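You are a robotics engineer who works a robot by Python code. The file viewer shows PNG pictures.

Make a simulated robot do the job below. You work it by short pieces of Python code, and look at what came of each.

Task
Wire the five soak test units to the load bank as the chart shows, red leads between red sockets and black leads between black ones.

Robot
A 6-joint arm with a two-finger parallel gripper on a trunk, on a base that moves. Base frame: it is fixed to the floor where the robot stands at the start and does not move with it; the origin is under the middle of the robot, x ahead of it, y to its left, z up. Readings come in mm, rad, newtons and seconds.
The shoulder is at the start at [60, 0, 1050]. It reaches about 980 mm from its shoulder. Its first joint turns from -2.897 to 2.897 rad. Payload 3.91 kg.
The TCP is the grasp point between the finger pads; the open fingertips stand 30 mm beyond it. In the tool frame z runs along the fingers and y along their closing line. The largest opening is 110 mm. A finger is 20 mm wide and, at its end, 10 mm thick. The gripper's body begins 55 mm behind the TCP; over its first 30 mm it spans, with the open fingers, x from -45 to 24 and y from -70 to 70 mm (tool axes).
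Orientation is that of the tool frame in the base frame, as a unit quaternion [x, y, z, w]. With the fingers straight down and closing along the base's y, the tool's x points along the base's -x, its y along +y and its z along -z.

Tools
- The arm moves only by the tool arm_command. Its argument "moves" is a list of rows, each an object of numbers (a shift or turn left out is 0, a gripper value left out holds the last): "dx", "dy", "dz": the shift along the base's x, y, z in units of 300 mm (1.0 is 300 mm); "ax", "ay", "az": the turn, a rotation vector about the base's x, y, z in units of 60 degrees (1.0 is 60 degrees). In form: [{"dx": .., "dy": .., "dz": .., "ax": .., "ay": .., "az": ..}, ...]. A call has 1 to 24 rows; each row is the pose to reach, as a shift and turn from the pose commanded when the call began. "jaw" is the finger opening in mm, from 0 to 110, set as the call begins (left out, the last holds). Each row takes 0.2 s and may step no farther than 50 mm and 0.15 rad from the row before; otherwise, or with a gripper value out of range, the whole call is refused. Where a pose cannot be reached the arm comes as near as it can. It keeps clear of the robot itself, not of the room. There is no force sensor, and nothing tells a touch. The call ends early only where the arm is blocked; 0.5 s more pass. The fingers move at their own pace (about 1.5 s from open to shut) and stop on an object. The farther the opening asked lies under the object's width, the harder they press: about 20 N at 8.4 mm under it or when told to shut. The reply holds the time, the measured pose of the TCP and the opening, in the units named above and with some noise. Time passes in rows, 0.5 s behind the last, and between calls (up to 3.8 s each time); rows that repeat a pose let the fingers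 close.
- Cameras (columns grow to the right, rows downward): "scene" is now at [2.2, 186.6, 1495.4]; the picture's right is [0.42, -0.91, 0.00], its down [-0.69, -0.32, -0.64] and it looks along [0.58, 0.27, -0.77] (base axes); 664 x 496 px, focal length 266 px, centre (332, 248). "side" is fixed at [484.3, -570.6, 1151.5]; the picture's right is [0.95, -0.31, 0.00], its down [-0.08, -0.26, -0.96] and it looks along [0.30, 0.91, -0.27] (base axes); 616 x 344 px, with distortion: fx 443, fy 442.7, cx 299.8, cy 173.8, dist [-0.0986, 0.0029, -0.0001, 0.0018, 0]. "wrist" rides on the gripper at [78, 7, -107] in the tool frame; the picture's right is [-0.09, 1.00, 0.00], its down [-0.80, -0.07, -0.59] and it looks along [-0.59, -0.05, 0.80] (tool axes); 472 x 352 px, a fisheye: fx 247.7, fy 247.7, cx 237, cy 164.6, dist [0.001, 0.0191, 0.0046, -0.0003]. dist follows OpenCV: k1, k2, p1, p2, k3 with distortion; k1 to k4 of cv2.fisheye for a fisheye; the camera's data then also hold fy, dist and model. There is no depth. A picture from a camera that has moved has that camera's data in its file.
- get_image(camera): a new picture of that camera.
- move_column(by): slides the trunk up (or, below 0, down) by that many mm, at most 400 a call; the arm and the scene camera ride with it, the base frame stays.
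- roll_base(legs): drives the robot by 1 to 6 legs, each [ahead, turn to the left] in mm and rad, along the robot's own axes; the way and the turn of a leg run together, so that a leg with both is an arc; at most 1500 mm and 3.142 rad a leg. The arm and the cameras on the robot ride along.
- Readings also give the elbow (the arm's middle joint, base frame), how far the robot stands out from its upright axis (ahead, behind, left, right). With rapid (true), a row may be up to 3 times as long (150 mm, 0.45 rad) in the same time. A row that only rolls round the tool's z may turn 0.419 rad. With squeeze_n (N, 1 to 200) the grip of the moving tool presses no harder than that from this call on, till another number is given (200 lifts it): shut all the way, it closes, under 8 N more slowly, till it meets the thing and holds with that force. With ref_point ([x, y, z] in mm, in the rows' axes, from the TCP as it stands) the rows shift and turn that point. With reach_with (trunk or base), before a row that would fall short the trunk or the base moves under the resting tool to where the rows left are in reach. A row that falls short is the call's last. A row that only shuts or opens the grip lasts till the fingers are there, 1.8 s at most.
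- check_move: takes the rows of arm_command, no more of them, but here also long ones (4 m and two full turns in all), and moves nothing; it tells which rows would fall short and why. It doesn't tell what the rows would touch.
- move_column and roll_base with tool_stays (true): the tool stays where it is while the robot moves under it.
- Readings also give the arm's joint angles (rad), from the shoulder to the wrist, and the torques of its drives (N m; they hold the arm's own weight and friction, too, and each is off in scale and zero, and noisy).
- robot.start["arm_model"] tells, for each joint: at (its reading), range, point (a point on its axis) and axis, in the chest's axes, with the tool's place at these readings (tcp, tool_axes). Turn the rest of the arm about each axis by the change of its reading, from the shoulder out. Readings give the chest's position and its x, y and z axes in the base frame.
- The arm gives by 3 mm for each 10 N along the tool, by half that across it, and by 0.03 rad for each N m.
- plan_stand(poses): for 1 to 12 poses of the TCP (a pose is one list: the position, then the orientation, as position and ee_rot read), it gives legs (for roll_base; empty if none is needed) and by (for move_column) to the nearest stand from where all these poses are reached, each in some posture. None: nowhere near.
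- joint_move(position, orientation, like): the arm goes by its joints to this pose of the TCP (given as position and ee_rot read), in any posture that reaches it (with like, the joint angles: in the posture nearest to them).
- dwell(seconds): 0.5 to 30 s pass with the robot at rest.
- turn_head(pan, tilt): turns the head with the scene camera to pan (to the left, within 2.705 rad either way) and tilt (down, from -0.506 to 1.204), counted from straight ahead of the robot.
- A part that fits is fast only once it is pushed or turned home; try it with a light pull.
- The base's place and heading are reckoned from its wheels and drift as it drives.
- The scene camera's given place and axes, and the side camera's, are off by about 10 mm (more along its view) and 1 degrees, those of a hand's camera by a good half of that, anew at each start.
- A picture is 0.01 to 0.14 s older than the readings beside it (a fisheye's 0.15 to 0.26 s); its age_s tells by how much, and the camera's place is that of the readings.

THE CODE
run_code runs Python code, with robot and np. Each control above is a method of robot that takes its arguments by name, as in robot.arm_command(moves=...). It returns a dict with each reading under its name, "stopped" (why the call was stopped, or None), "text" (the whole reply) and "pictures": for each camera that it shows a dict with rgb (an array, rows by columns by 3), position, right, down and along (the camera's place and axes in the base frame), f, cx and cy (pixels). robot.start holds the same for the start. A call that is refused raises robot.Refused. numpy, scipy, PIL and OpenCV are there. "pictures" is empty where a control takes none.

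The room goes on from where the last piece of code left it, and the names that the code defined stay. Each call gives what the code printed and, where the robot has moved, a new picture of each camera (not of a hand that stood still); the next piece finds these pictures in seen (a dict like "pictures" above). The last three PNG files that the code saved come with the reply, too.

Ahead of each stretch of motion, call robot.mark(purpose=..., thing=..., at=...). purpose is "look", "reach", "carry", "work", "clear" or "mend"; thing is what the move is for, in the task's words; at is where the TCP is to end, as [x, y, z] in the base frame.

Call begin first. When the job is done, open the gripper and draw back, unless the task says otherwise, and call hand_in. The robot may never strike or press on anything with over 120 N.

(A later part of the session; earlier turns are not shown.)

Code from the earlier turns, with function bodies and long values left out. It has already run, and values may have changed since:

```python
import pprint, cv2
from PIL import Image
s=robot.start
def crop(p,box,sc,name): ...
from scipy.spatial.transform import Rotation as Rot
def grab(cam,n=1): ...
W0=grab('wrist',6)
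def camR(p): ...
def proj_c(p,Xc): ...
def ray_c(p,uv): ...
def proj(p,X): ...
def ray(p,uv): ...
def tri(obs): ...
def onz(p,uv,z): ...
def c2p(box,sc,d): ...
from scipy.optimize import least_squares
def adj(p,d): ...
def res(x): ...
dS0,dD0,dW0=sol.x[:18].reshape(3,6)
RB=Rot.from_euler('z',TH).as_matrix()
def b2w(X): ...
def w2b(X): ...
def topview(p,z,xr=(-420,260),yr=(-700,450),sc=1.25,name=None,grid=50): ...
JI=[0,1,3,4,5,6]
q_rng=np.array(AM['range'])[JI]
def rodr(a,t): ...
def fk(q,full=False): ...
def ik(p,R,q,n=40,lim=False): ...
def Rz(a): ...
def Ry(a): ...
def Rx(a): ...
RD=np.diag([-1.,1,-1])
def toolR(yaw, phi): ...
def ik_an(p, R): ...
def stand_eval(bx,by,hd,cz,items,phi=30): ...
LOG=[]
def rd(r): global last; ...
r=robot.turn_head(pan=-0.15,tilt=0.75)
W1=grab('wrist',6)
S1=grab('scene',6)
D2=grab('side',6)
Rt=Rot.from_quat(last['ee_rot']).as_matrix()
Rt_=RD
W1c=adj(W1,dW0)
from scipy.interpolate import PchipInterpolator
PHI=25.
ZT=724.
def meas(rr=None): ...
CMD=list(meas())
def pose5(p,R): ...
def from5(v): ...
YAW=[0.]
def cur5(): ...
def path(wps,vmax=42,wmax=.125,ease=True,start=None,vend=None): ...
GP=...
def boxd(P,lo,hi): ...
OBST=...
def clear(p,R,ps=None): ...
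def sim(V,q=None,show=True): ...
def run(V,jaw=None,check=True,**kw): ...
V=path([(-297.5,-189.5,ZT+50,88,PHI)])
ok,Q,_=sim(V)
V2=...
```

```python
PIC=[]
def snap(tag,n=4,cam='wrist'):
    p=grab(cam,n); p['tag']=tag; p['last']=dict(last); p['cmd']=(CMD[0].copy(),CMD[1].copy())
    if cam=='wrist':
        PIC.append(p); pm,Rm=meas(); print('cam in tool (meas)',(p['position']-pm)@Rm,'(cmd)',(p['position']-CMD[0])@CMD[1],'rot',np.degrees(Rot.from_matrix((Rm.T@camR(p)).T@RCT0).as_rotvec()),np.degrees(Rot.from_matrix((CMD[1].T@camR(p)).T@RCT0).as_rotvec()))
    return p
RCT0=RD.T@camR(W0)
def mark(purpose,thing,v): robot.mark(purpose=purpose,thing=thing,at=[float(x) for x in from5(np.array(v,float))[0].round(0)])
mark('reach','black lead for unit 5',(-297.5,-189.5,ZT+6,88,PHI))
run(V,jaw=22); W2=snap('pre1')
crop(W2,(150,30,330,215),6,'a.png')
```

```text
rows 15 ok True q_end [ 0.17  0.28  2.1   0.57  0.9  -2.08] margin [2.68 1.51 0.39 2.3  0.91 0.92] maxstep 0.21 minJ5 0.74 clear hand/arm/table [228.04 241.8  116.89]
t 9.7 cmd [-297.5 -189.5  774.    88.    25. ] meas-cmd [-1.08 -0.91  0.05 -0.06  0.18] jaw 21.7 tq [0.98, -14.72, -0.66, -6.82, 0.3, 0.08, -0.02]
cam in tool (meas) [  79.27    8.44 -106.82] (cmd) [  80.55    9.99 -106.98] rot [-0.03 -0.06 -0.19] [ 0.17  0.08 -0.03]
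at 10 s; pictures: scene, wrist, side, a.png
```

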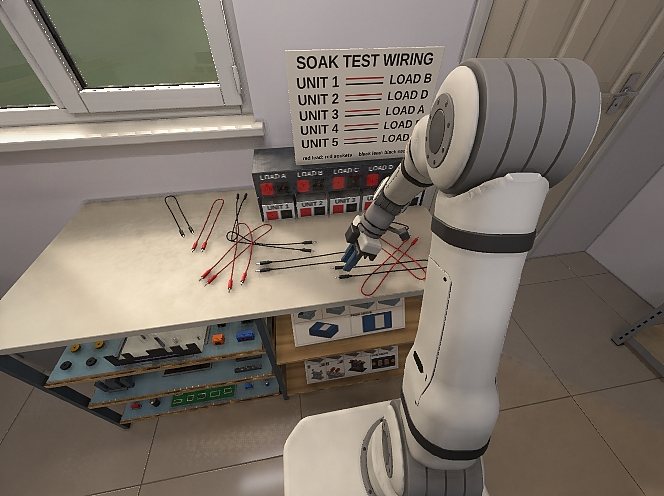

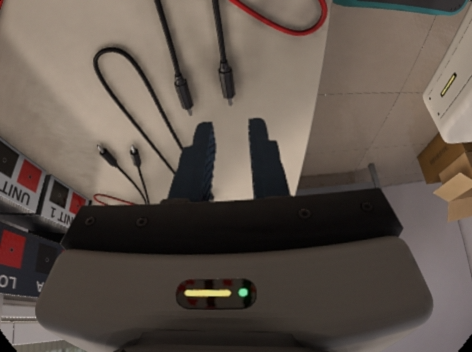

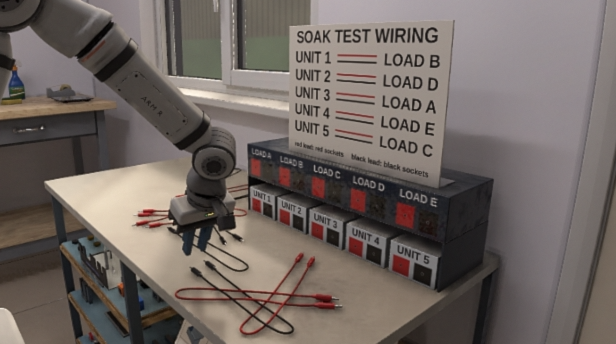

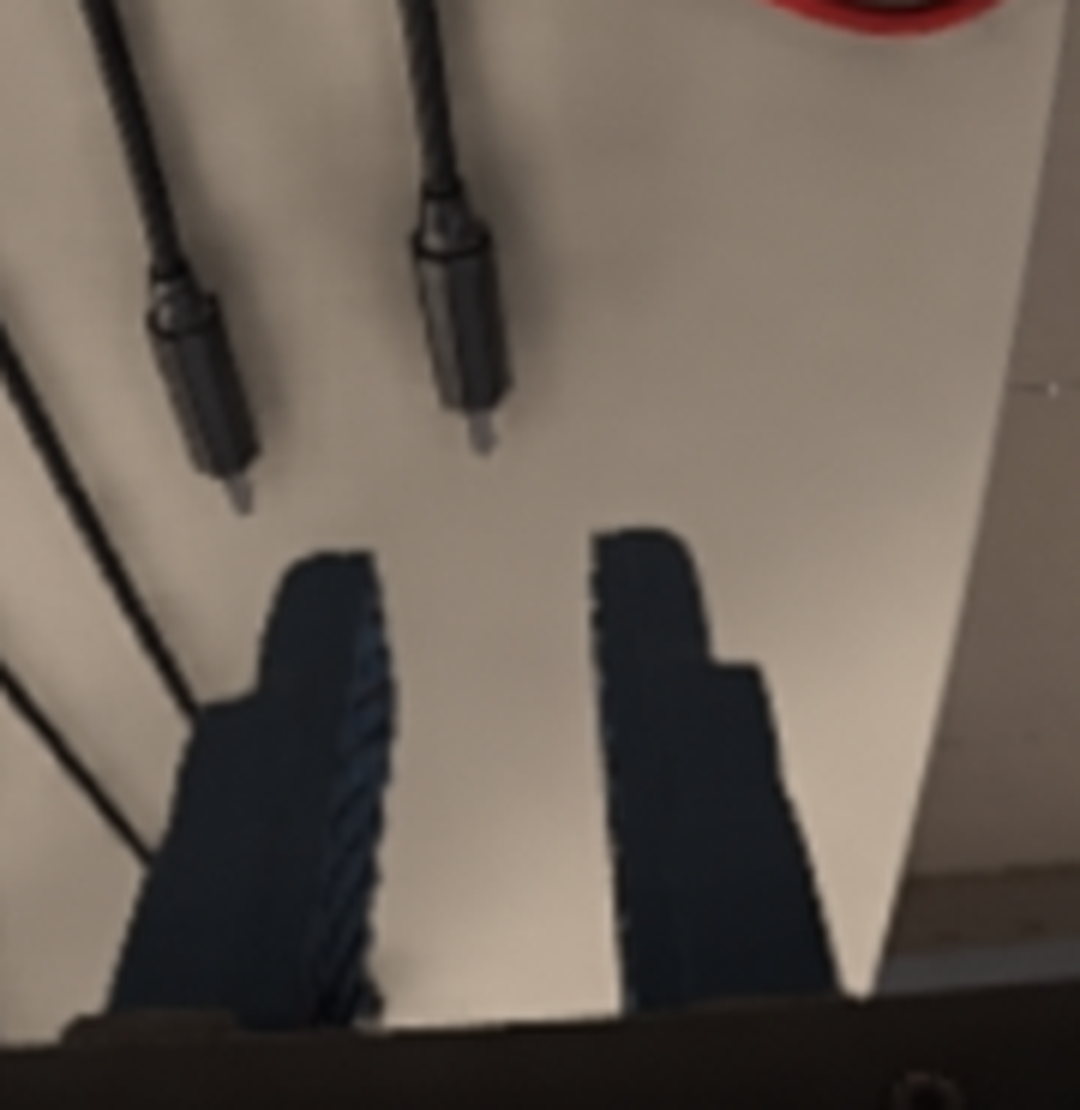

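```python
from PIL import ImageDraw
def zoom(p,box,sc,pts=(),lines=(),gain=1.,gam=1.,name=None,r=2.5,ticks=True):
    a=p['f32'] if 'f32' in p else p['rgb'].astype(np.float32)
    a=(np.clip(a*gain/255,0,1)**gam*255).astype(np.uint8)
    im=Image.fromarray(a).crop(box); im=im.resize((int(im.width*sc),int(im.height*sc)),Image.BICUBIC); d=ImageDraw.Draw(im)
    T=lambda uv:(np.atleast_2d(uv)-box[:2])*sc
    for L in lines: d.line([tuple(x) for x in T(L)],fill=(0,255,0),width=1)
    for P in pts:
        for x,y in T(P): d.line([x-r,y,x+r,y],fill=(0,255,255)); d.line([x,y-r,x,y+r],fill=(0,255,255))
    if ticks:
        st=5 if sc>=8 else (10 if sc>=3.5 else 20)
        for u in range(int(np.ceil(box[0]/st)*st),box[2],st): x=(u-box[0])*sc; d.line([x,0,x,5],fill=(255,255,0)); d.text((x+2,3),str(u),fill=(255,255,0))
        for v in range(int(np.ceil(box[1]/st)*st),box[3],st): y=(v-box[1])*sc; d.line([0,y,5,y],fill=(255,255,0)); d.text((6,y-5),str(v),fill=(255,255,0))
    if name: im.save(name)
    return im
def hcat(ims,name):
    W=sum(i.width for i in ims)+4*len(ims); H=max(i.height for i in ims); o=Image.new('RGB',(W,H)); x=0
    for i in ims: o.paste(i,(x,0)); x+=i.width+4
    o.save(name)
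CT=np.array([78.5,7,-106.5]); 
def tproj(X,ct=None,rct=None): return proj_c(W0,(np.atleast_2d(X)-(CT if ct is None else ct))@(RCT0 if rct is None else rct))
def fing(w): return [tproj([[10,sg*w/2,-30],[10,sg*w/2,0],[10,sg*w/2,30],[-10,sg*w/2,30],[-10,sg*w/2,0],[-10,sg*w/2,-30]]) for sg in(1,-1)]
hcat([zoom(W1,(120,115,170,175),10,pts=fing(110),gam=.7),zoom(W1,(300,105,350,165),10,pts=fing(110),gam=.7)],'a.png')
zoom(W2,(185,108,285,175),11,pts=fing(21.7),gam=.7,name='b.png');
zoom(W2,(170,52,245,120),13,gam=.7,name='c.png');
```

```text
at 10 s; pictures: a.png, b.png, c.png
```

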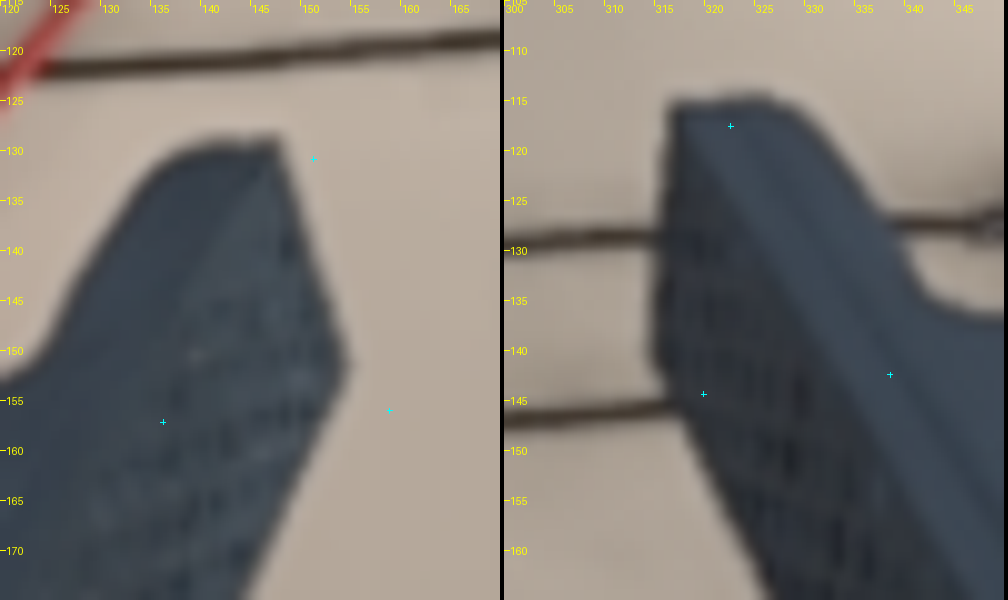

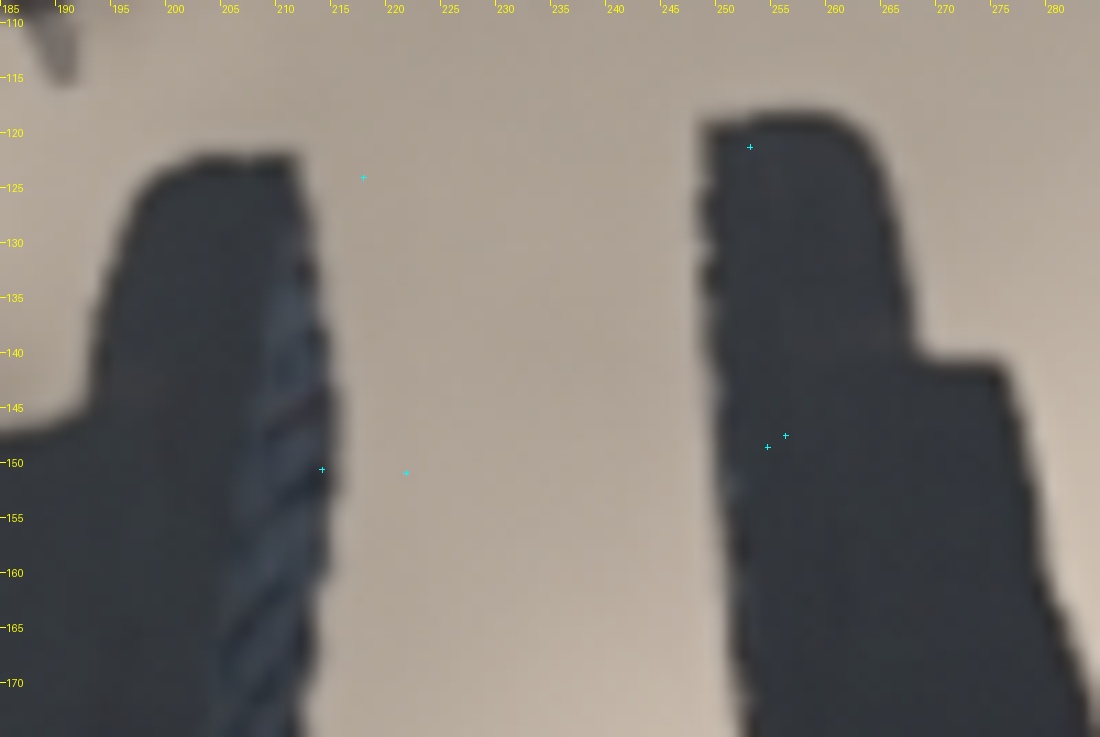

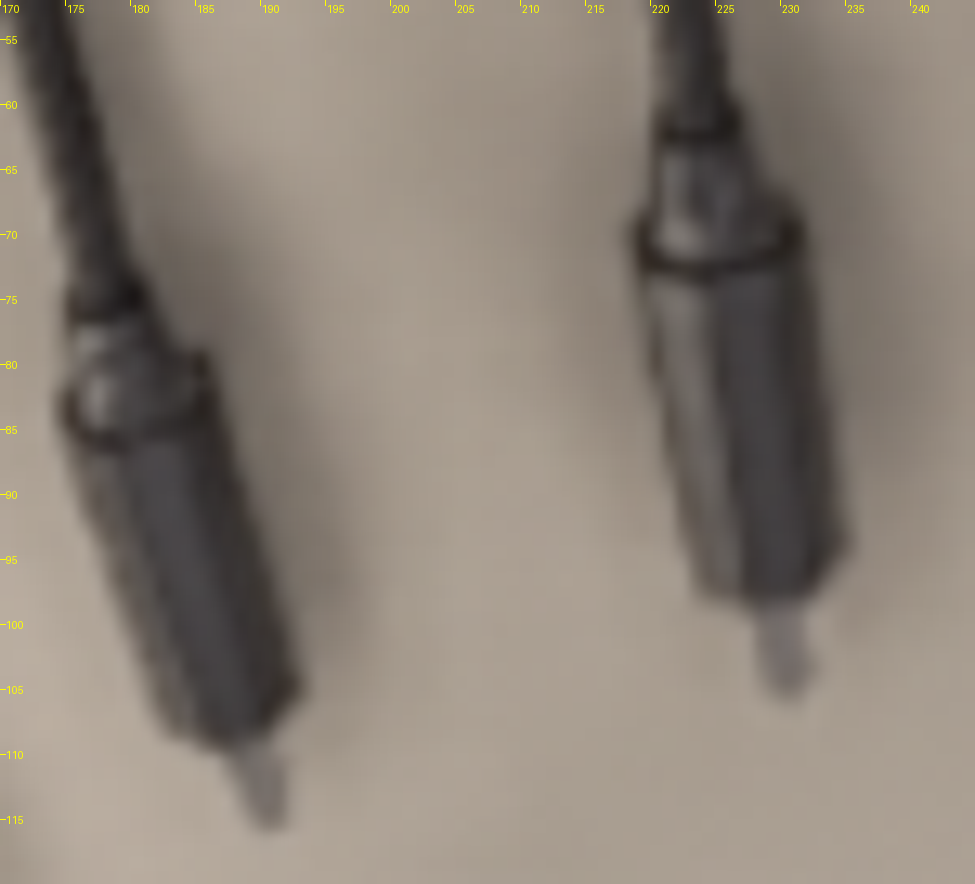

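```python
from scipy.ndimage import map_coordinates, gaussian_filter, gaussian_filter1d
from scipy.spatial import ConvexHull
FOBS=[(110.1,-1,1,(148.0,128.2)),(110.1,-1,-1,(155.0,151.6)),(110.1,1,1,(316.3,114.9)),(110.1,1,-1,(314.0,140.3)),(21.7,-1,1,(212.2,121.5)),(21.7,-1,-1,(216.1,146)),(21.7,1,1,(248.3,118.7))]
def fres(h,hw,zt=30):
    X=np.array([[b*hw,sg*w/2,zt] for w,sg,b,_ in FOBS])
    return (tproj(X,CT+h[:3],RCT0@Rot.from_rotvec(h[3:6]).as_matrix())-np.array([o[3] for o in FOBS]))
so=least_squares(lambda x:np.r_[(fres(x,x[6])/np.array([[.25,.25 if o[2]>0 else .7] for o in FOBS])).ravel(),x[:3]/4,x[3:6]/.008,(x[6]-10)/1],np.r_[np.zeros(6),10])
print(so.x[:3],np.degrees(so.x[3:6]),so.x[6],fres(so.x,so.x[6]).T)
HE=so.x[:6].copy()
def wcam(p,he=None,d=None,src=.5):
    """wrist camera in BENCH frame; tool pose from the mean of tcp reading and camera reading"""
    he=HE if he is None else he
    pm,Rm=meas(p['last']); Rc=camR(p)@RCT0.T; pc=p['position']-Rc@CT
    R=Rm@Rot.from_rotvec(src*Rot.from_matrix(Rm.T@Rc).as_rotvec()).as_matrix(); t=pm*(1-src)+pc*src
    t=w2b(t); R=RB.T@R
    if d is not None: t=t+d[:3]; R=Rot.from_rotvec(d[3:6]).as_matrix()@R
    q={k:p[k] for k in('f','fy','cx','cy','dist','model','rgb','f32')}; q['tool']=(t,R)
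    q['position']=t+R@(CT+he[:3]); q['right'],q['down'],q['along']=(R@RCT0@Rot.from_rotvec(he[3:6]).as_matrix()).T; return q
W0['last']={k:v for k,v in s.items() if k not in('pictures','text')}; W1['last']=LOG[0]
PD=dict(r=5.,L=26.,pin=13.5,n=8)
def plugverts(r=None,L=None,roll=0):
    r=r or PD['r']; L=L or PD['L']; n=PD['n']; a=(np.arange(n)+.5)*2*np.pi/n+roll; rr=r/np.cos(np.pi/n)
    return np.r_[np.c_[np.zeros(n),rr*np.sin(a),rr*np.cos(a)],np.c_[np.full(n,-L),rr*np.sin(a),rr*np.cos(a)]]
def plugT(x): # front-face centre x,y,z, yaw, pitch(up) in degrees
    return np.array(x[:3]),Rz(np.radians(x[3]))@Ry(-np.radians(x[4] if len(x)>4 else 0))
def edge_search(img,uv,nr,rng,pol):
    t=np.arange(-rng-2,rng+2.01,.25); P=uv[:,None,:]+nr[:,None,:]*t[None,:,None]
    I=map_coordinates(img,[P[...,1]-.5,P[...,0]-.5],order=1,mode='nearest')
    g=gaussian_filter1d(I,2.2,axis=1,order=1)*4*np.reshape(pol,(-1,1)); m=np.abs(t)<=rng
    sc=np.where(m,g*np.exp(-.5*(t/(1.3*rng))**2),-1e9); j=sc.argmax(1); i=np.arange(len(j))
    for _ in range(3): j=np.clip(j+(g[i,j+1]>g[i,j]).astype(int)-(g[i,j-1]>g[i,j]).astype(int),1,len(t)-2)
    a,b,c=g[i,j-1],g[i,j],g[i,j+1]; off=t[j]+.25*np.clip(.5*(a-c)/(a-2*b+c-1e-9),-1,1)
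    return off,b
def plug_edges(c,x,rng,r=None,L=None,mask=None):
    t,R=plugT(x); Vv=plugverts(r,L); uv=proj(c,Vv@R.T+t); h=ConvexHull(uv).vertices; cen=uv.mean(0); out=[]
    L_=L or PD['L']; ax=proj(c,np.array([[-L_-25,0,0],[15,0,0]])@R.T+t); ad=(ax[1]-ax[0])/np.linalg.norm(ax[1]-ax[0]); an=np.array([-ad[1],ad[0]]); pxmm=c['f']/np.linalg.norm(t-c['position'])
    for a,b in zip(h,np.roll(h,-1)):
        d=uv[b]-uv[a]; l=np.linalg.norm(d); n=np.array([d[1],-d[0]])/l; n*=np.sign(n@(uv[a]-cen)); k=max(1,int(l/1.2))
        for s_ in (np.arange(k)+.5)/k:
            u=uv[a]+d*s_; side=(a<PD['n'])!=(b<PD['n'])
            if not side and a>=PD['n'] and abs((u-ax[0])@an)<4.0*pxmm: continue
            if mask is not None and not mask(u): continue
            out.append((a,b,s_,u,n))
    uv=np.array([o[3] for o in out]); nr=np.array([o[4] for o in out])
    off,g=edge_search(c['f32'][...,1],uv,nr,rng,1); k=g>3
    return dict(a=np.array([o[0] for o in out])[k],b=np.array([o[1] for o in out])[k],s=np.array([o[2] for o in out])[k],uv=(uv+nr*off[:,None])[k],n=nr[k])
def plug_res(c,x,E,r=None,L=None):
    t,R=plugT(x); Vv=plugverts(r,L); X=Vv[E['a']]*(1-E['s'][:,None])+Vv[E['b']]*E['s'][:,None]
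    return ((proj(c,X@R.T+t)-E['uv'])*E['n']).sum(1)
def plug_lines(c,x):
    t,R=plugT(x); uv=proj(c,plugverts()@R.T+t); h=ConvexHull(uv).vertices
    a=np.linspace(0,2*np.pi,13); pin=proj(c,np.r_[np.c_[np.full(13,PD['pin']-1),2*np.sin(a),2*np.cos(a)],[[PD['pin'],0,0]]]@R.T+t)
    return [uv[np.r_[h,h[0]]],pin[:13]]
c1,c2=wcam(W1),wcam(W2)
for nm,u1,u2 in (('K5b',(210.1,93.0),(229.6,98.5)),('K5a',(218.6,118.4),(188.4,109.6))):
    print(nm,tri([(c1,np.array(u1)),(c2,np.array(u2))]),onz(c1,u1,729),onz(c2,u2,734))
print('rear',onz(c1,[(188.7,94.5),(198.2,118.9)],729),onz(c2,[(225,72.7),(180.8,85.8)],734),'tip',onz(c1,[(221.1,92.9),(228.7,118.4)],729),onz(c2,[(230.6,105),(190.7,115)],729))
def bview(c,z,xr,yr,sc,name=None,grid=50):
    q=dict(c); q['position']=b2w(c['position'])
    for k in('right','down','along'): q[k]=RB@c[k]
    return topview(q,z,xr,yr,sc,name,grid)
a=bview(c1,726,(-400,-100),(-300,60),2.5,grid=0); b=bview(c2,726,(-400,-100),(-300,60),2.5,grid=0)
Image.fromarray(np.dstack([a[...,1],b[...,1],b[...,1]])).save('a.png')
```

```text
[-0.9   3.43 -3.09] [-0.13  0.04 -0.12] 9.349214154479698 [[-0.25 -0.18 -0.01  0.11  0.69  0.59 -0.94]
 [-0.03 -0.13  0.1  -0.31 -0.06  0.36  0.01]]
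K5b (array([-296.54, -175.91,  729.08]), [array([-0.1, -0.2]), array([-0.4,  0.2])]) [[-296.18 -175.88  729.  ]] [[-297.48 -181.19  734.  ]]
K5a (array([-260.61, -169.18,  729.7 ]), [array([-0. , -0.2]), array([-0.3,  0.2])]) [[-259.94 -169.26  729.  ]] [[-262.62 -174.05  734.  ]]
rear [[-297.06 -203.11  729.  ]
 [-261.69 -196.2   729.  ]] [[-297.93 -207.77  734.  ]
 [-264.2  -201.14  734.  ]] tip [[-295.03 -162.22  729.  ]
 [-258.83 -156.1   729.  ]] [[-296.57 -168.1   729.  ]
 [-260.71 -161.26  729.  ]]
at 10 s; pictures: a.png
```

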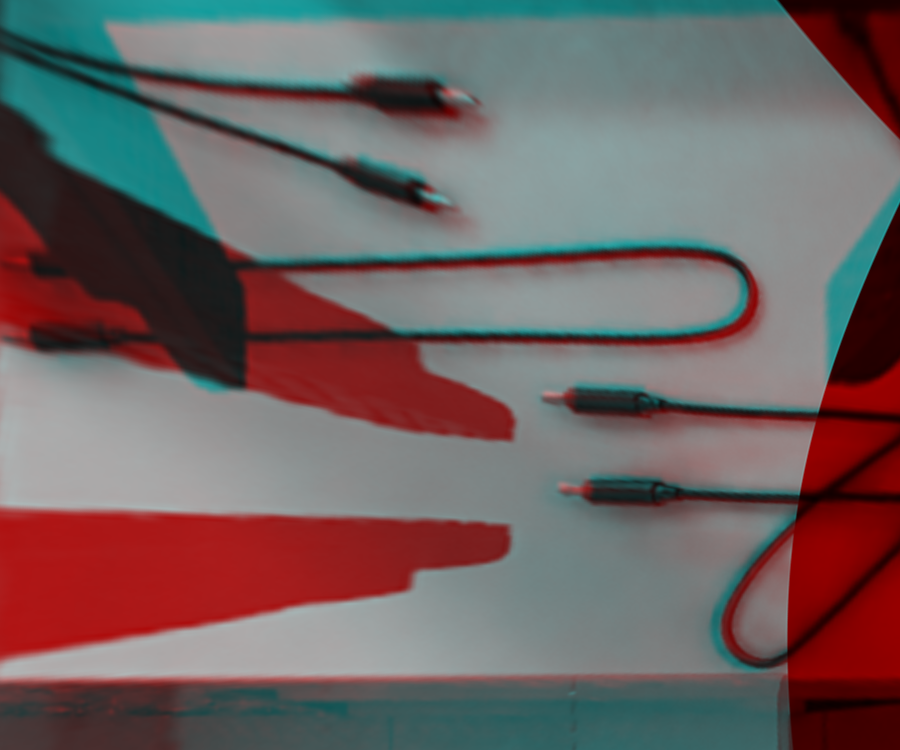

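```python
xs={'K5b':[-296.3,-176,724.5,88],'K5a':[-260,-169.2,724.5,86.5],'K3a':[-140,-117,724.5,-93],'K3b':[-180,-108,724.5,-108]}
pics=[W1,W2]; ks=list(xs)
def unpack(x): return x[:12].reshape(2,6),x[12:18],x[18],x[19],x[20],x[21:].reshape(-1,3)
x=np.r_[np.zeros(12),HE,724.5,5,26.5,np.array([[v[0],v[1],v[3]] for v in xs.values()]).ravel()]
for rng in (3,2,1.5,1.2):
    d,he,z,r_,L_,pp=unpack(x); cs=[wcam(p,he,d[i]) for i,p in enumerate(pics)]
    EE={(i,j):plug_edges(cs[i],[pp[j,0],pp[j,1],z,pp[j,2]],rng,r_,L_) for i in range(2) for j in range(len(ks))}
    def res(x):
        d,he,z,r_,L_,pp=unpack(x); cs=[wcam(p,he,d[i]) for i,p in enumerate(pics)]
        r=[plug_res(cs[i],[pp[j,0],pp[j,1],z,pp[j,2]],E,r_,L_)/.4 for (i,j),E in EE.items()]
        return np.concatenate(r+[(d/[.7,.7,.7,.002,.002,.002]).ravel(),(fres(he,9.4)/.4).ravel(),he[:3]/4,he[3:]/.008])
    so=least_squares(res,x,loss='soft_l1',x_scale='jac'); x=so.x
d,he,z,r_,L_,pp=unpack(x); print(d*[1,1,1,57.3,57.3,57.3],he*[1,1,1,57.3,57.3,57.3],'z',z,'r',r_,'L',L_,pp, 'sd z',np.sqrt(np.linalg.inv(so.jac.T@so.jac)[18,18]))
cs=[wcam(p,he,d[i]) for i,p in enumerate(pics)]
print('fingertip now',cs[1]['tool'][0]+cs[1]['tool'][1][:,2]*30,cur5())
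PD['r'],PD['L']=r_,L_
LL=lambda c:sum([plug_lines(c,[pp[j,0],pp[j,1],z,pp[j,2]]) for j in range(4)],[])
hcat([zoom(W2,(170,52,245,120),8,lines=LL(cs[1])),zoom(W1,(175,80,240,135),8,lines=LL(cs[0]))],'a.png')
```

```text
[[-0.23 -0.22  0.13 -0.    0.02 -0.04]
 [ 0.23  0.22 -0.13 -0.   -0.03  0.03]] [-1.61  3.72 -3.59  0.19 -0.08 -0.17] z 725.5263832637356 r 4.741478596478267 L 26.666436514550224 [[-296.35 -177.37   88.53]
 [-259.97 -170.63   87.09]
 [-139.13 -117.59  -92.  ]
 [-177.88 -109.06 -108.17]] sd z 1.2352909730313861
fingertip now [-299.2  -190.6   773.87] [-297.5 -189.5  774.    88.    25. ]
at 10 s; pictures: a.png
```

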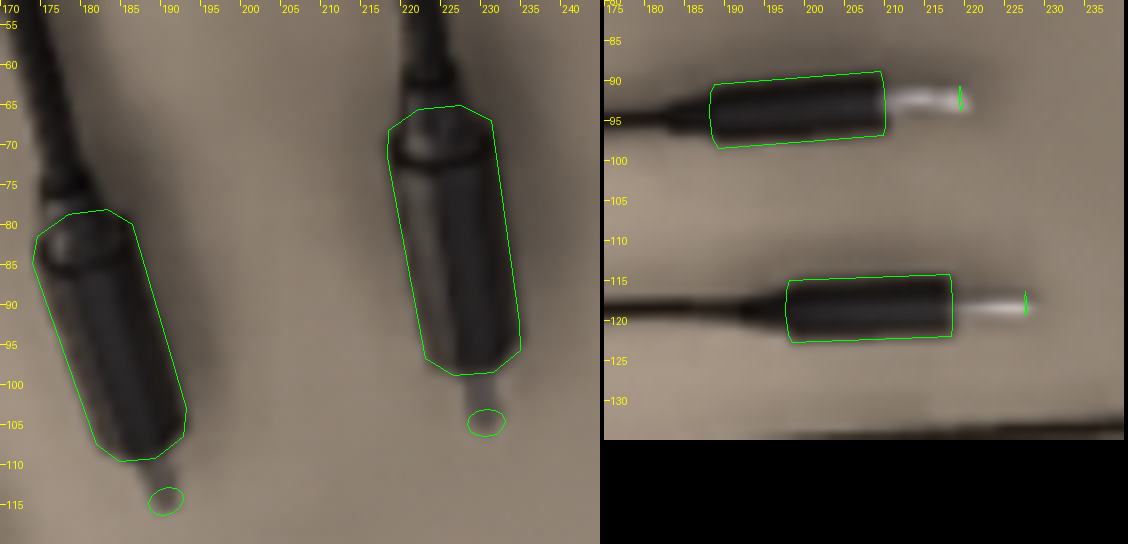

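```python
HE=he.copy(); ZT=720.8
run(path([(-295.0,-189.3,730,88.5,PHI)],vmax=25)); W3=snap('low1')
c3=wcam(W3); print(c3['tool'][0]+c3['tool'][1][:,2]*30)
zoom(W3,(155,90,285,185),8,lines=LL(c3),gam=.7,name='a.png');
```

```text
rows 4 ok True q_end [ 0.16  0.37  2.13  0.62  0.81 -2.17] margin [2.69 1.69 0.44 2.25 1.11 0.83] maxstep 0.03 minJ5 0.81 clear hand/arm/table [225.39 238.71  76.09]
t 10.9 cmd [-295.  -189.3  730.    88.5   25. ] meas-cmd [-1.27 -1.72  1.82  0.01  0.02] jaw 21.7 tq [0.19, -15.16, -0.99, -5.97, 0.29, -0.02, -0.04]
cam in tool (meas) [  78.25    6.78 -105.53] (cmd) [  79.13    8.5  -107.86] rot [ 0.04  0.06 -0.21] [0.08 0.21 0.08]
[-296.1  -190.68  731.47]
at 11 s; pictures: scene, wrist, side, a.png
```

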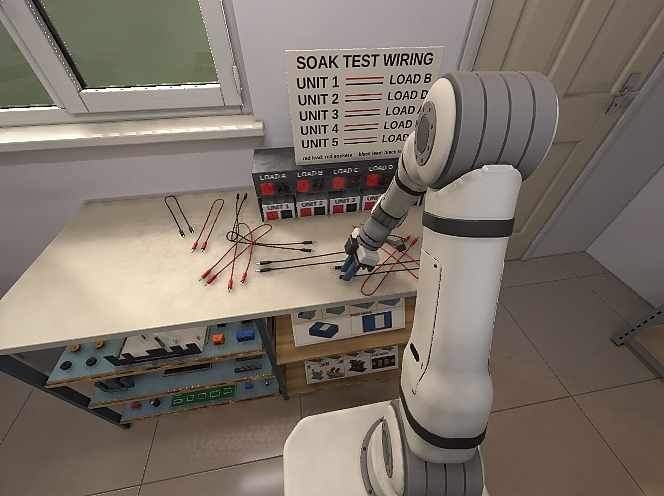

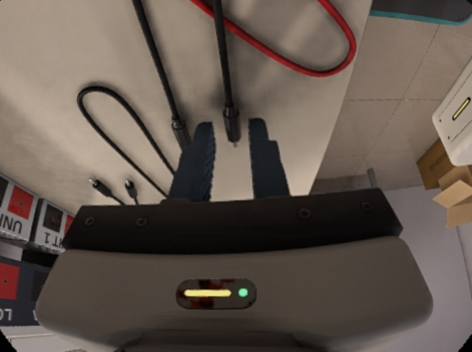

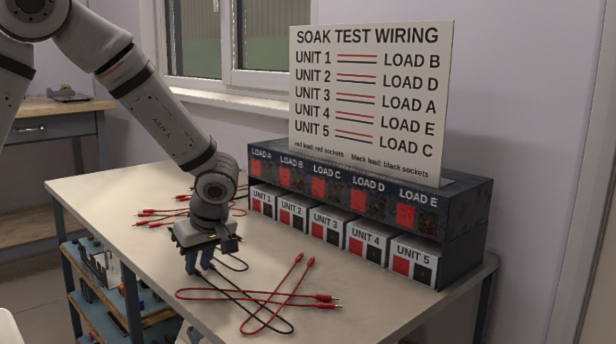

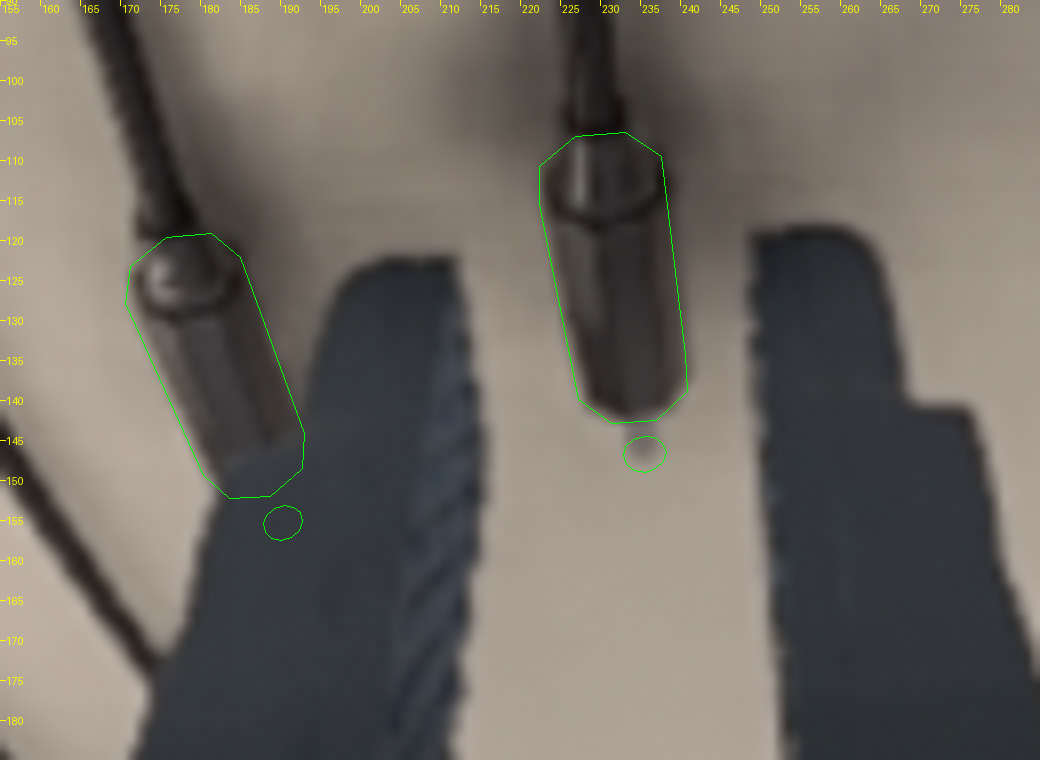

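```python
def fmask(w,margin=2.5):
    """True where a pixel is free of fingers and hand"""
    m=np.zeros((352,472),np.uint8); R_=RCT0@Rot.from_rotvec(HE[3:6]).as_matrix()
    for sg in(1,-1):
        for (z0,z1,th,hw) in((0,30,10.5,10),(-55,7,17,11),(-55,-15,19,11.5)):
            X=np.array([[x,sg*(w/2+y),z] for x in(-hw,hw) for y in(0,th) for z in np.linspace(z0,z1,4)])
            cv2.fillConvexPoly(m,cv2.convexHull(((tproj(X,CT+HE[:3],R_)-.5)*16).astype(np.int32)),1,shift=4)
    cv2.fillPoly(m,[np.array([[58,245],[68,203],[160,198],[260,194],[390,183],[410,230],[440,290],[440,352],[30,352],[33,290]])],1)
    d=cv2.distanceTransform(1-m,cv2.DIST_L2,3); ok=d>margin
    def f(u):
        u=np.asarray(u); i=np.clip(u[...,1].astype(int),0,351); j=np.clip(u[...,0].astype(int),0,471)
        return ok[i,j]&(u[...,0]>3)&(u[...,0]<469)&(u[...,1]>3)&(u[...,1]<349)
    return f
pics=[W1,W2,W3]; NP=3
def unpack(x): return x[:6*NP].reshape(NP,6),x[6*NP:6*NP+6],x[6*NP+6],x[6*NP+7],x[6*NP+8],x[6*NP+9:].reshape(-1,3)
x=np.r_[np.zeros(6*NP),HE,z,r_,L_,pp.ravel()]; mk=[fmask(p['last']['gripper_width']) for p in pics]
for rng in (3,2,1.5,1.2):
    d,he,z,r_,L_,pp=unpack(x); cs=[wcam(p,he,d[i]) for i,p in enumerate(pics)]
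    EE={(i,j):plug_edges(cs[i],[pp[j,0],pp[j,1],z,pp[j,2]],rng,r_,L_,mk[i]) for i in range(NP) for j in range(len(ks))}
    def res(x):
        d,he,z,r_,L_,pp=unpack(x); cs=[wcam(p,he,d[i]) for i,p in enumerate(pics)]
        r=[plug_res(cs[i],[pp[j,0],pp[j,1],z,pp[j,2]],E,r_,L_)/.4 for (i,j),E in EE.items()]
        return np.concatenate(r+[(d/[.7,.7,.7,.002,.002,.002]).ravel(),(fres(he,9.4)/.4).ravel(),he[:3]/4,he[3:]/.008])
    so=least_squares(res,x,loss='soft_l1',x_scale='jac'); x=so.x
d,he,z,r_,L_,pp=unpack(x); print(d*[1,1,1,57.3,57.3,57.3],he*[1,1,1,57.3,57.3,57.3],'z',z,'r',r_,'L',L_,pp, 'sd z',np.sqrt(np.linalg.inv(so.jac.T@so.jac)[24,24]))
cs=[wcam(p,he,d[i]) for i,p in enumerate(pics)]
for c,p in zip(cs,pics):
    l=p['last']; pf,Rf=fk(np.array(l['joint angles'])[JI]); Rc=np.array(l['chest axes']).T
    print('tip',c['tool'][0]+c['tool'][1][:,2]*30,'reading',pose5(*meas(l)),'fk',pose5(Rc@pf+l['chest position'],Rc@Rf),l['chest position'],l['chest axes'])
D3=grab('side',6); zoom(D3,(175,240,235,290),14,name='a.png');
```

```text
[[-0.47 -0.29  0.13  0.01  0.02 -0.07]
 [ 0.15  0.08 -0.23 -0.01 -0.01  0.02]
 [ 0.26  0.19  0.09  0.01 -0.06  0.03]] [-1.45  3.94 -3.47  0.11 -0.14 -0.2 ] z 725.6285395762384 r 4.718669695824501 L 26.70217688443788 [[-296.42 -177.62   88.45]
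 [-260.01 -170.92   86.83]
 [-139.13 -117.84  -92.23]
 [-177.9  -109.4  -108.35]] sd z 0.8988966548156544
tip [-322.29 -144.1   881.77] reading [-321.46 -143.19  882.      0.42    0.  ] fk [-321.79 -144.44  882.88    0.47   -0.02] [107.1, 10.9, 855.3] [[0.9072, 0.4206, -0.0001], [-0.4206, 0.9072, 0.0], [0.0001, 0.0001, 1.0]]
tip [-299.29 -190.74  773.76] reading [-298.58 -190.41  774.05   87.94   25.18] fk [-298.75 -191.76  774.24   87.92   25.11] [107.1, 10.9, 855.2] [[0.9072, 0.4207, -0.0002], [-0.4207, 0.9072, 0.0], [0.0002, 0.0001, 1.0]]
tip [-295.82 -190.48  731.57] reading [-296.27 -191.02  731.82   88.51   25.02] fk [-295.94 -191.24  731.43   88.34   25.16] [107.1, 10.9, 855.3] [[0.9072, 0.4207, -0.0002], [-0.4207, 0.9072, 0.0], [0.0002, 0.0001, 1.0]]
at 11 s; pictures: a.png
```

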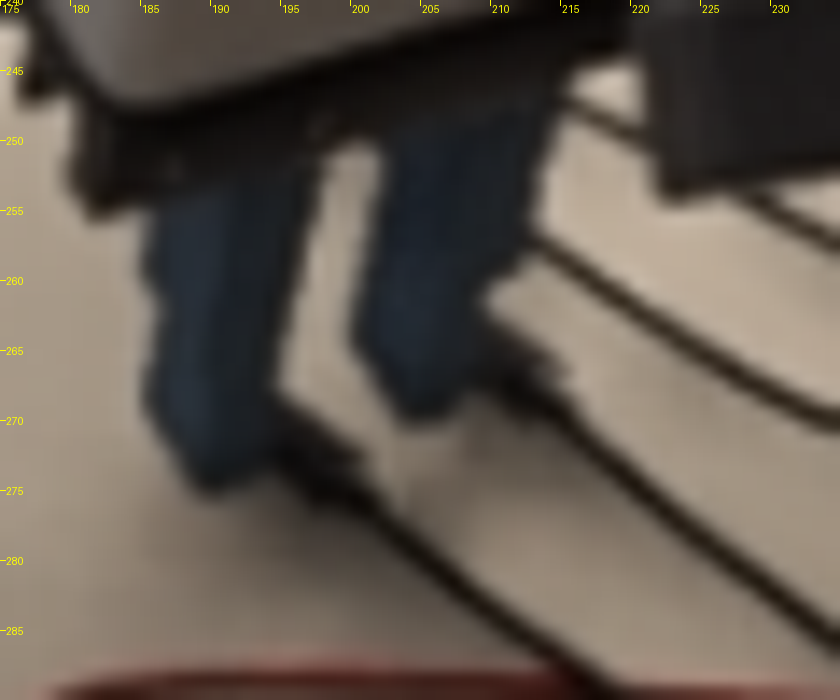

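```python
HE=he.copy(); PD['r'],PD['L']=r_,L_; ZP=z; ZT=z-r_
run(path([(-295.4,-189.3,722.8,88.5,PHI)],vmax=25)); W4=snap('low2')
def tipof(c): return c['tool'][0]+c['tool'][1][:,2]*30
c4=wcam(W4); print(tipof(c4))
def fitplug(p,x,c=None,free=(0,1,3),rngs=(4,2,1.2),w=None,prior=None):
    c=c or wcam(p); x=np.array(list(x)+[0]*(5-len(x)),float); free=list(free); mk=fmask(p['last']['gripper_width'] if w is None else w)
    for rng in rngs:
        E=plug_edges(c,x,rng,mask=mk)
        def res(y):
            xx=x.copy(); xx[free]=y; return plug_res(c,xx,E)/.3
        so=least_squares(res,x[free],loss='soft_l1'); x[free]=so.x
    return x,np.sqrt(np.mean(so.fun**2))*.3,len(so.fun)
x4,e,n=fitplug(W4,[pp[0,0],pp[0,1],ZP,pp[0,2]],free=(0,2,3)); print(x4,e,n)
zoom(W4,(185,100,285,175),8,lines=plug_lines(c4,x4),gam=.7,name='a.png');
```

```text
rows 1 ok True q_end [ 0.16  0.38  2.13  0.63  0.79 -2.18] margin [2.69 1.68 0.43 2.23 1.2  0.82] maxstep 0.02 minJ5 0.79 clear hand/arm/table [225.79 239.11  68.78]
t 11.4 cmd [-295.4 -189.3  722.8   88.5   25. ] meas-cmd [-2.46 -1.67  1.32 -0.11  0.06] jaw 21.8 tq [1.05, -14.25, -0.68, -5.73, 0.19, -0.29, -0.1]
cam in tool (meas) [  77.94    6.15 -106.44] (cmd) [  79.09    9.03 -108.28] rot [ 0.09 -0.02 -0.12] [ 0.16  0.14 -0.06]
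[-297.46 -190.65  724.32]
[-296.95 -177.62  723.5    88.16    0.  ] 0.35312712922613604 62
at 11 s; pictures: scene, wrist, side, a.png
```

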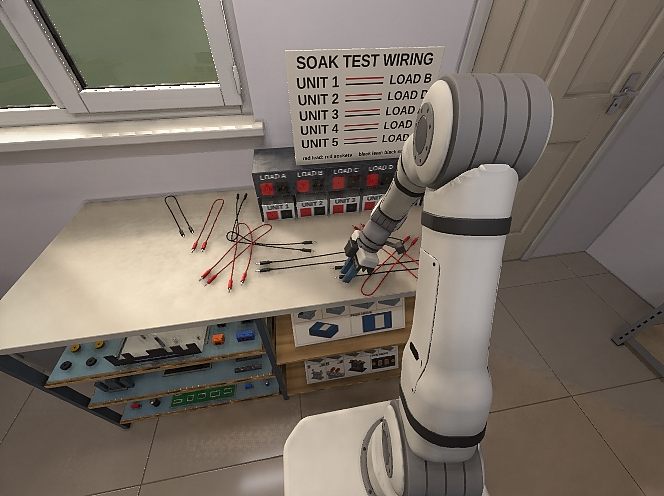

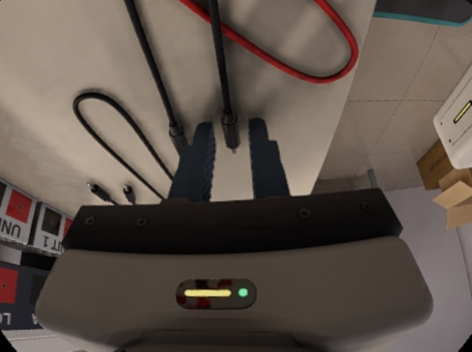

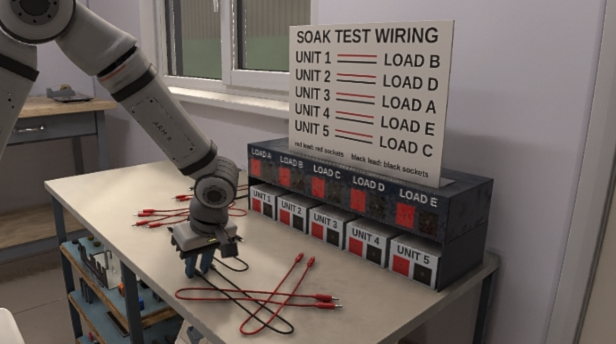

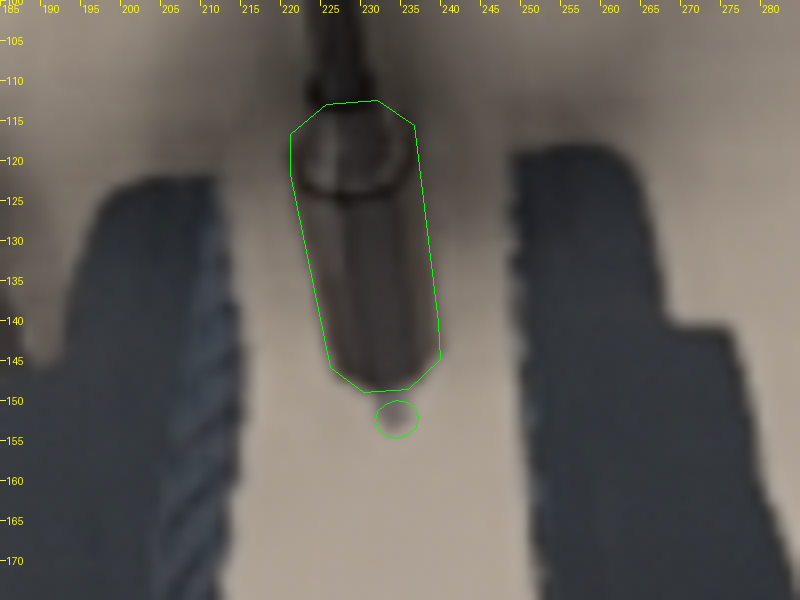

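```python
run([cur5()],jaw=0); W5=snap('closed1')
c5=wcam(W5); print(tipof(c5))
zoom(W5,(185,100,285,175),8,lines=plug_lines(c4,x4),gam=.6,name='a.png');
```

```text
rows 1 ok True q_end [ 0.16  0.38  2.13  0.63  0.79 -2.18] margin [2.69 1.68 0.43 2.23 1.21 0.81] maxstep 0.01 minJ5 0.79 clear hand/arm/table [225.79 239.11  68.78]
t 12.5 cmd [-295.4 -189.3  722.8   88.5   25. ] meas-cmd [-2.4  -1.67  1.34 -0.1   0.15] jaw 9.8 tq [0.72, -15.24, -0.69, -5.43, 0.39, -0.01, -0.07]
cam in tool (meas) [  77.77    6.24 -106.56] (cmd) [  79.12    8.94 -108.3 ] rot [ 0.01 -0.02 -0.09] [ 0.17  0.1  -0.08]
[-297.45 -190.65  724.34]
at 13 s; pictures: scene, wrist, side, a.png
```

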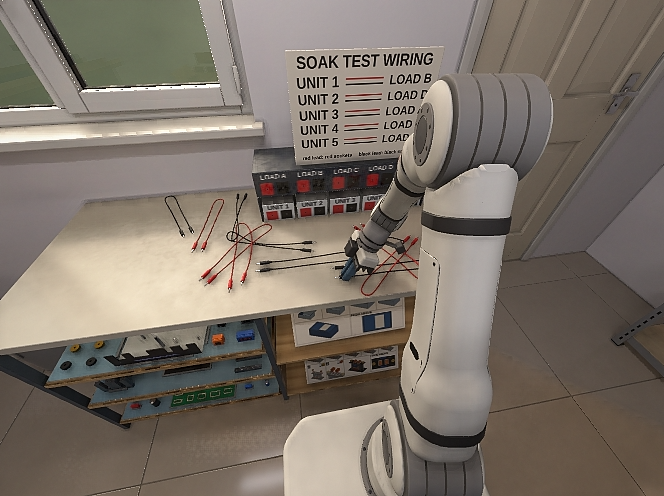

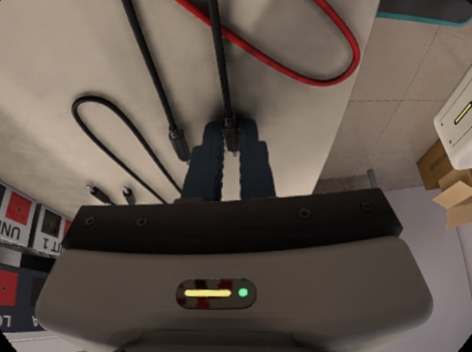

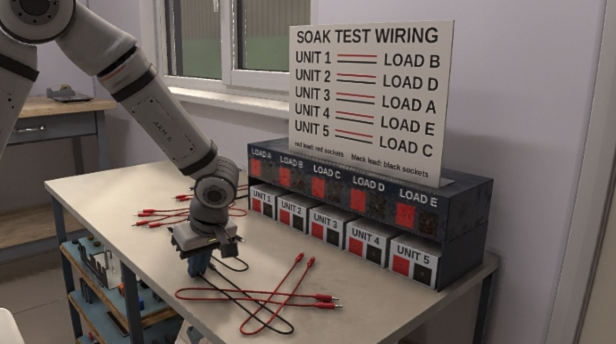

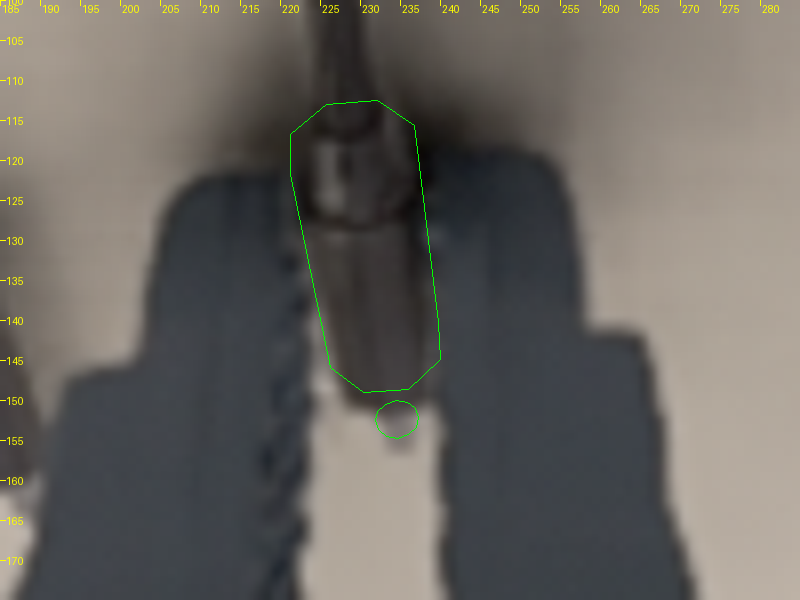

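```python
print([ (p['tag'],p['age_s']) for p in PIC], seen['wrist']['age_s'])
pics=[W1,W2,W3,W5]; NP=4
x=np.r_[np.zeros(6*NP),HE,z,r_,L_,pp.ravel()]; mk=[fmask(p['last']['gripper_width']) for p in pics]
sig=np.array([[.7,.7,.7,.002,.002,.002],[1.5,1.5,2,.005,.005,.02],[.7,.7,2,.002,.002,.002],[.7,.7,.7,.002,.002,.002]])
for rng in (3,2,1.5,1.2):
    d,he,z,r_,L_,pp=unpack(x); cs=[wcam(p,he,d[i]) for i,p in enumerate(pics)]
    EE={(i,j):plug_edges(cs[i],[pp[j,0],pp[j,1],z,pp[j,2]],rng,r_,L_,mk[i]) for i in range(NP) for j in range(len(ks)) if (i,j)!=(3,0)}
    def res(x):
        d,he,z,r_,L_,pp=unpack(x); cs=[wcam(p,he,d[i]) for i,p in enumerate(pics)]
        r=[plug_res(cs[i],[pp[j,0],pp[j,1],z,pp[j,2]],E,r_,L_)/.4 for (i,j),E in EE.items()]
        return np.concatenate(r+[(d/sig).ravel(),(fres(he,9.4)/.4).ravel(),he[:3]/4,he[3:]/.008])
    so=least_squares(res,x,loss='soft_l1',x_scale='jac'); x=so.x
d,he,z,r_,L_,pp=unpack(x); print(d*[1,1,1,57.3,57.3,57.3],he*[1,1,1,57.3,57.3,57.3],'z',z,'r',r_,'L',L_,pp)
cs=[wcam(p,he,d[i]) for i,p in enumerate(pics)]; print([tipof(c) for c in cs])
zoom(W5,(160,100,285,175),8,lines=LL(cs[3]),gam=.6,name='a.png');
```

```text
[('pre1', 0.165), ('low1', 0.18), ('low2', 0.179), ('closed1', 0.16)] 0.16
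[[-0.5  -0.27  0.06  0.02  0.02 -0.09]
 [-0.05  0.5  -0.58  0.01 -0.14 -0.07]
 [ 0.12  0.43 -0.09  0.05 -0.13 -0.01]
 [ 0.33 -0.23  0.01 -0.05  0.04  0.08]] [-1.48  3.68 -3.53  0.14 -0.06 -0.18] z 725.4879284196511 r 4.695621412126595 L 26.750816417390848 [[-296.5  -177.38   88.47]
 [-260.08 -170.65   86.78]
 [-139.19 -117.48  -92.42]
 [-177.92 -109.2  -108.2 ]]
[array([-322.33, -144.07,  881.7 ]), array([-299.41, -190.32,  773.42]), array([-295.91, -190.23,  731.4 ]), array([-297.15, -190.91,  724.34])]
at 13 s; pictures: a.png
```

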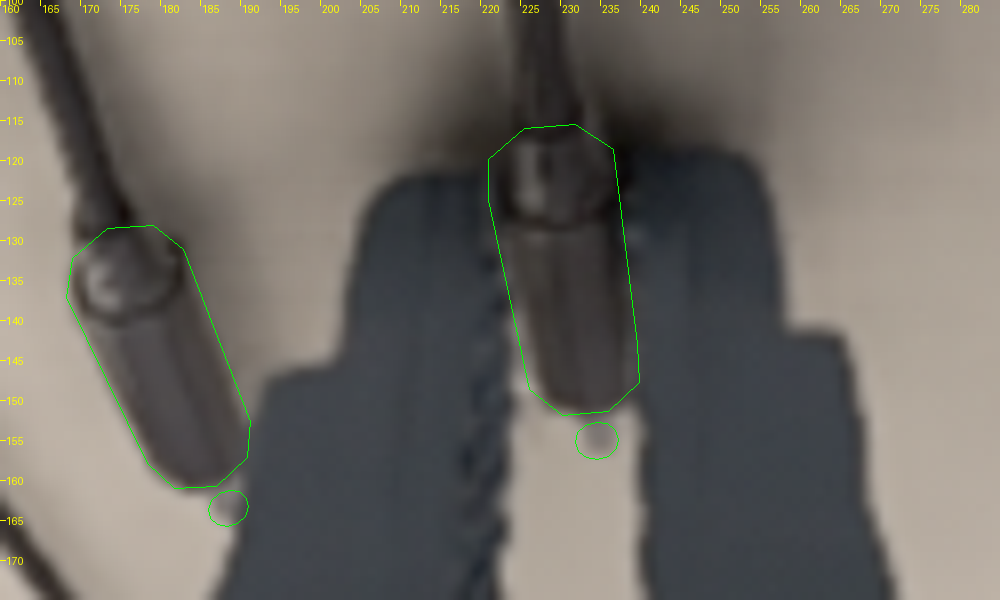

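```python
HE=he.copy(); PD['r'],PD['L']=r_,L_; ZP=z; ZT=z-r_
def path(wps,vmax=44,wmax=.135,start=None,ein=(.4,.8),eout=(.8,.45,.15,.03,.003)):
    W=np.array([cur5() if start is None else start]+[list(w) for w in wps],float)
    d=np.maximum(np.linalg.norm(np.diff(W[:,:3],axis=0),axis=1)/vmax,np.radians(np.hypot(*np.diff(W[:,3:],axis=0).T))/wmax)+1e-6
    t=np.r_[0,np.cumsum(d)]; f=PchipInterpolator(t,W); tt=np.linspace(0,t[-1],400); V=f(tt); Ps=[from5(v) for v in V]
    dp=np.linalg.norm(np.diff([p for p,_ in Ps],axis=0),axis=1); da=np.radians(np.hypot(*np.diff(V[:,3:],axis=0).T))
    c=np.r_[0,np.cumsum(np.maximum(dp/vmax,da/wmax)+1e-9)]; L=c[-1]
    ein=list(ein); eout=list(eout)
    while ein and sum(ein)+sum(eout)>L+.8: ein.pop()
    while len(eout)>3 and sum(eout[1:])>L: eout.pop(0)
    w=np.array(ein+[1.]*max(0,int(np.ceil(L-sum(ein)-sum(eout))))+eout)
    return [f(np.interp(x,c,tt)) for x in np.cumsum(w)/w.sum()*L]
tgt=(-47,-514,745,0,PHI)
V=path([(-292,-208,780,84,PHI),(-190,-350,875,45,PHI),(-90,-490,805,8,PHI),tgt])
mark('carry',"black lead to unit 5's black socket",(-13,-514,744,0,PHI))
run(V); W6=snap('preins1'); c6=wcam(W6); print(tipof(c6))
zoom(W6,(120,90,420,215),4.5,gam=.7,name='a.png'); zoom(W6,(200,110,270,190),9,gam=.6,name='b.png');
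D4=grab('side',6); zoom(D4,(370,235,460,305),10,name='c.png');
```

```text
rows 18 ok True q_end [ 0.48  0.79  1.31  0.31  0.67 -0.68] margin [2.37 1.27 0.43 2.23 1.   0.81] maxstep 0.13 minJ5 0.67 clear hand/arm/table [37.94 54.51 85.34]
t 16.3 cmd [ -47. -514.  745.    0.   25.] meas-cmd [-0.35 -0.59  1.73  0.01  0.1 ] jaw 9.8 tq [1.02, -24.56, -0.88, -8.34, 0.11, -0.46, -0.06]
cam in tool (meas) [  80.37    4.06 -105.36] (cmd) [  80.19    3.99 -106.92] rot [ 0.03 -0.09 -0.11] [0.15 0.06 0.2 ]
[ -47.92 -515.93  745.87]
at 16 s; pictures: scene, wrist, side, a.png, b.png, c.png
```

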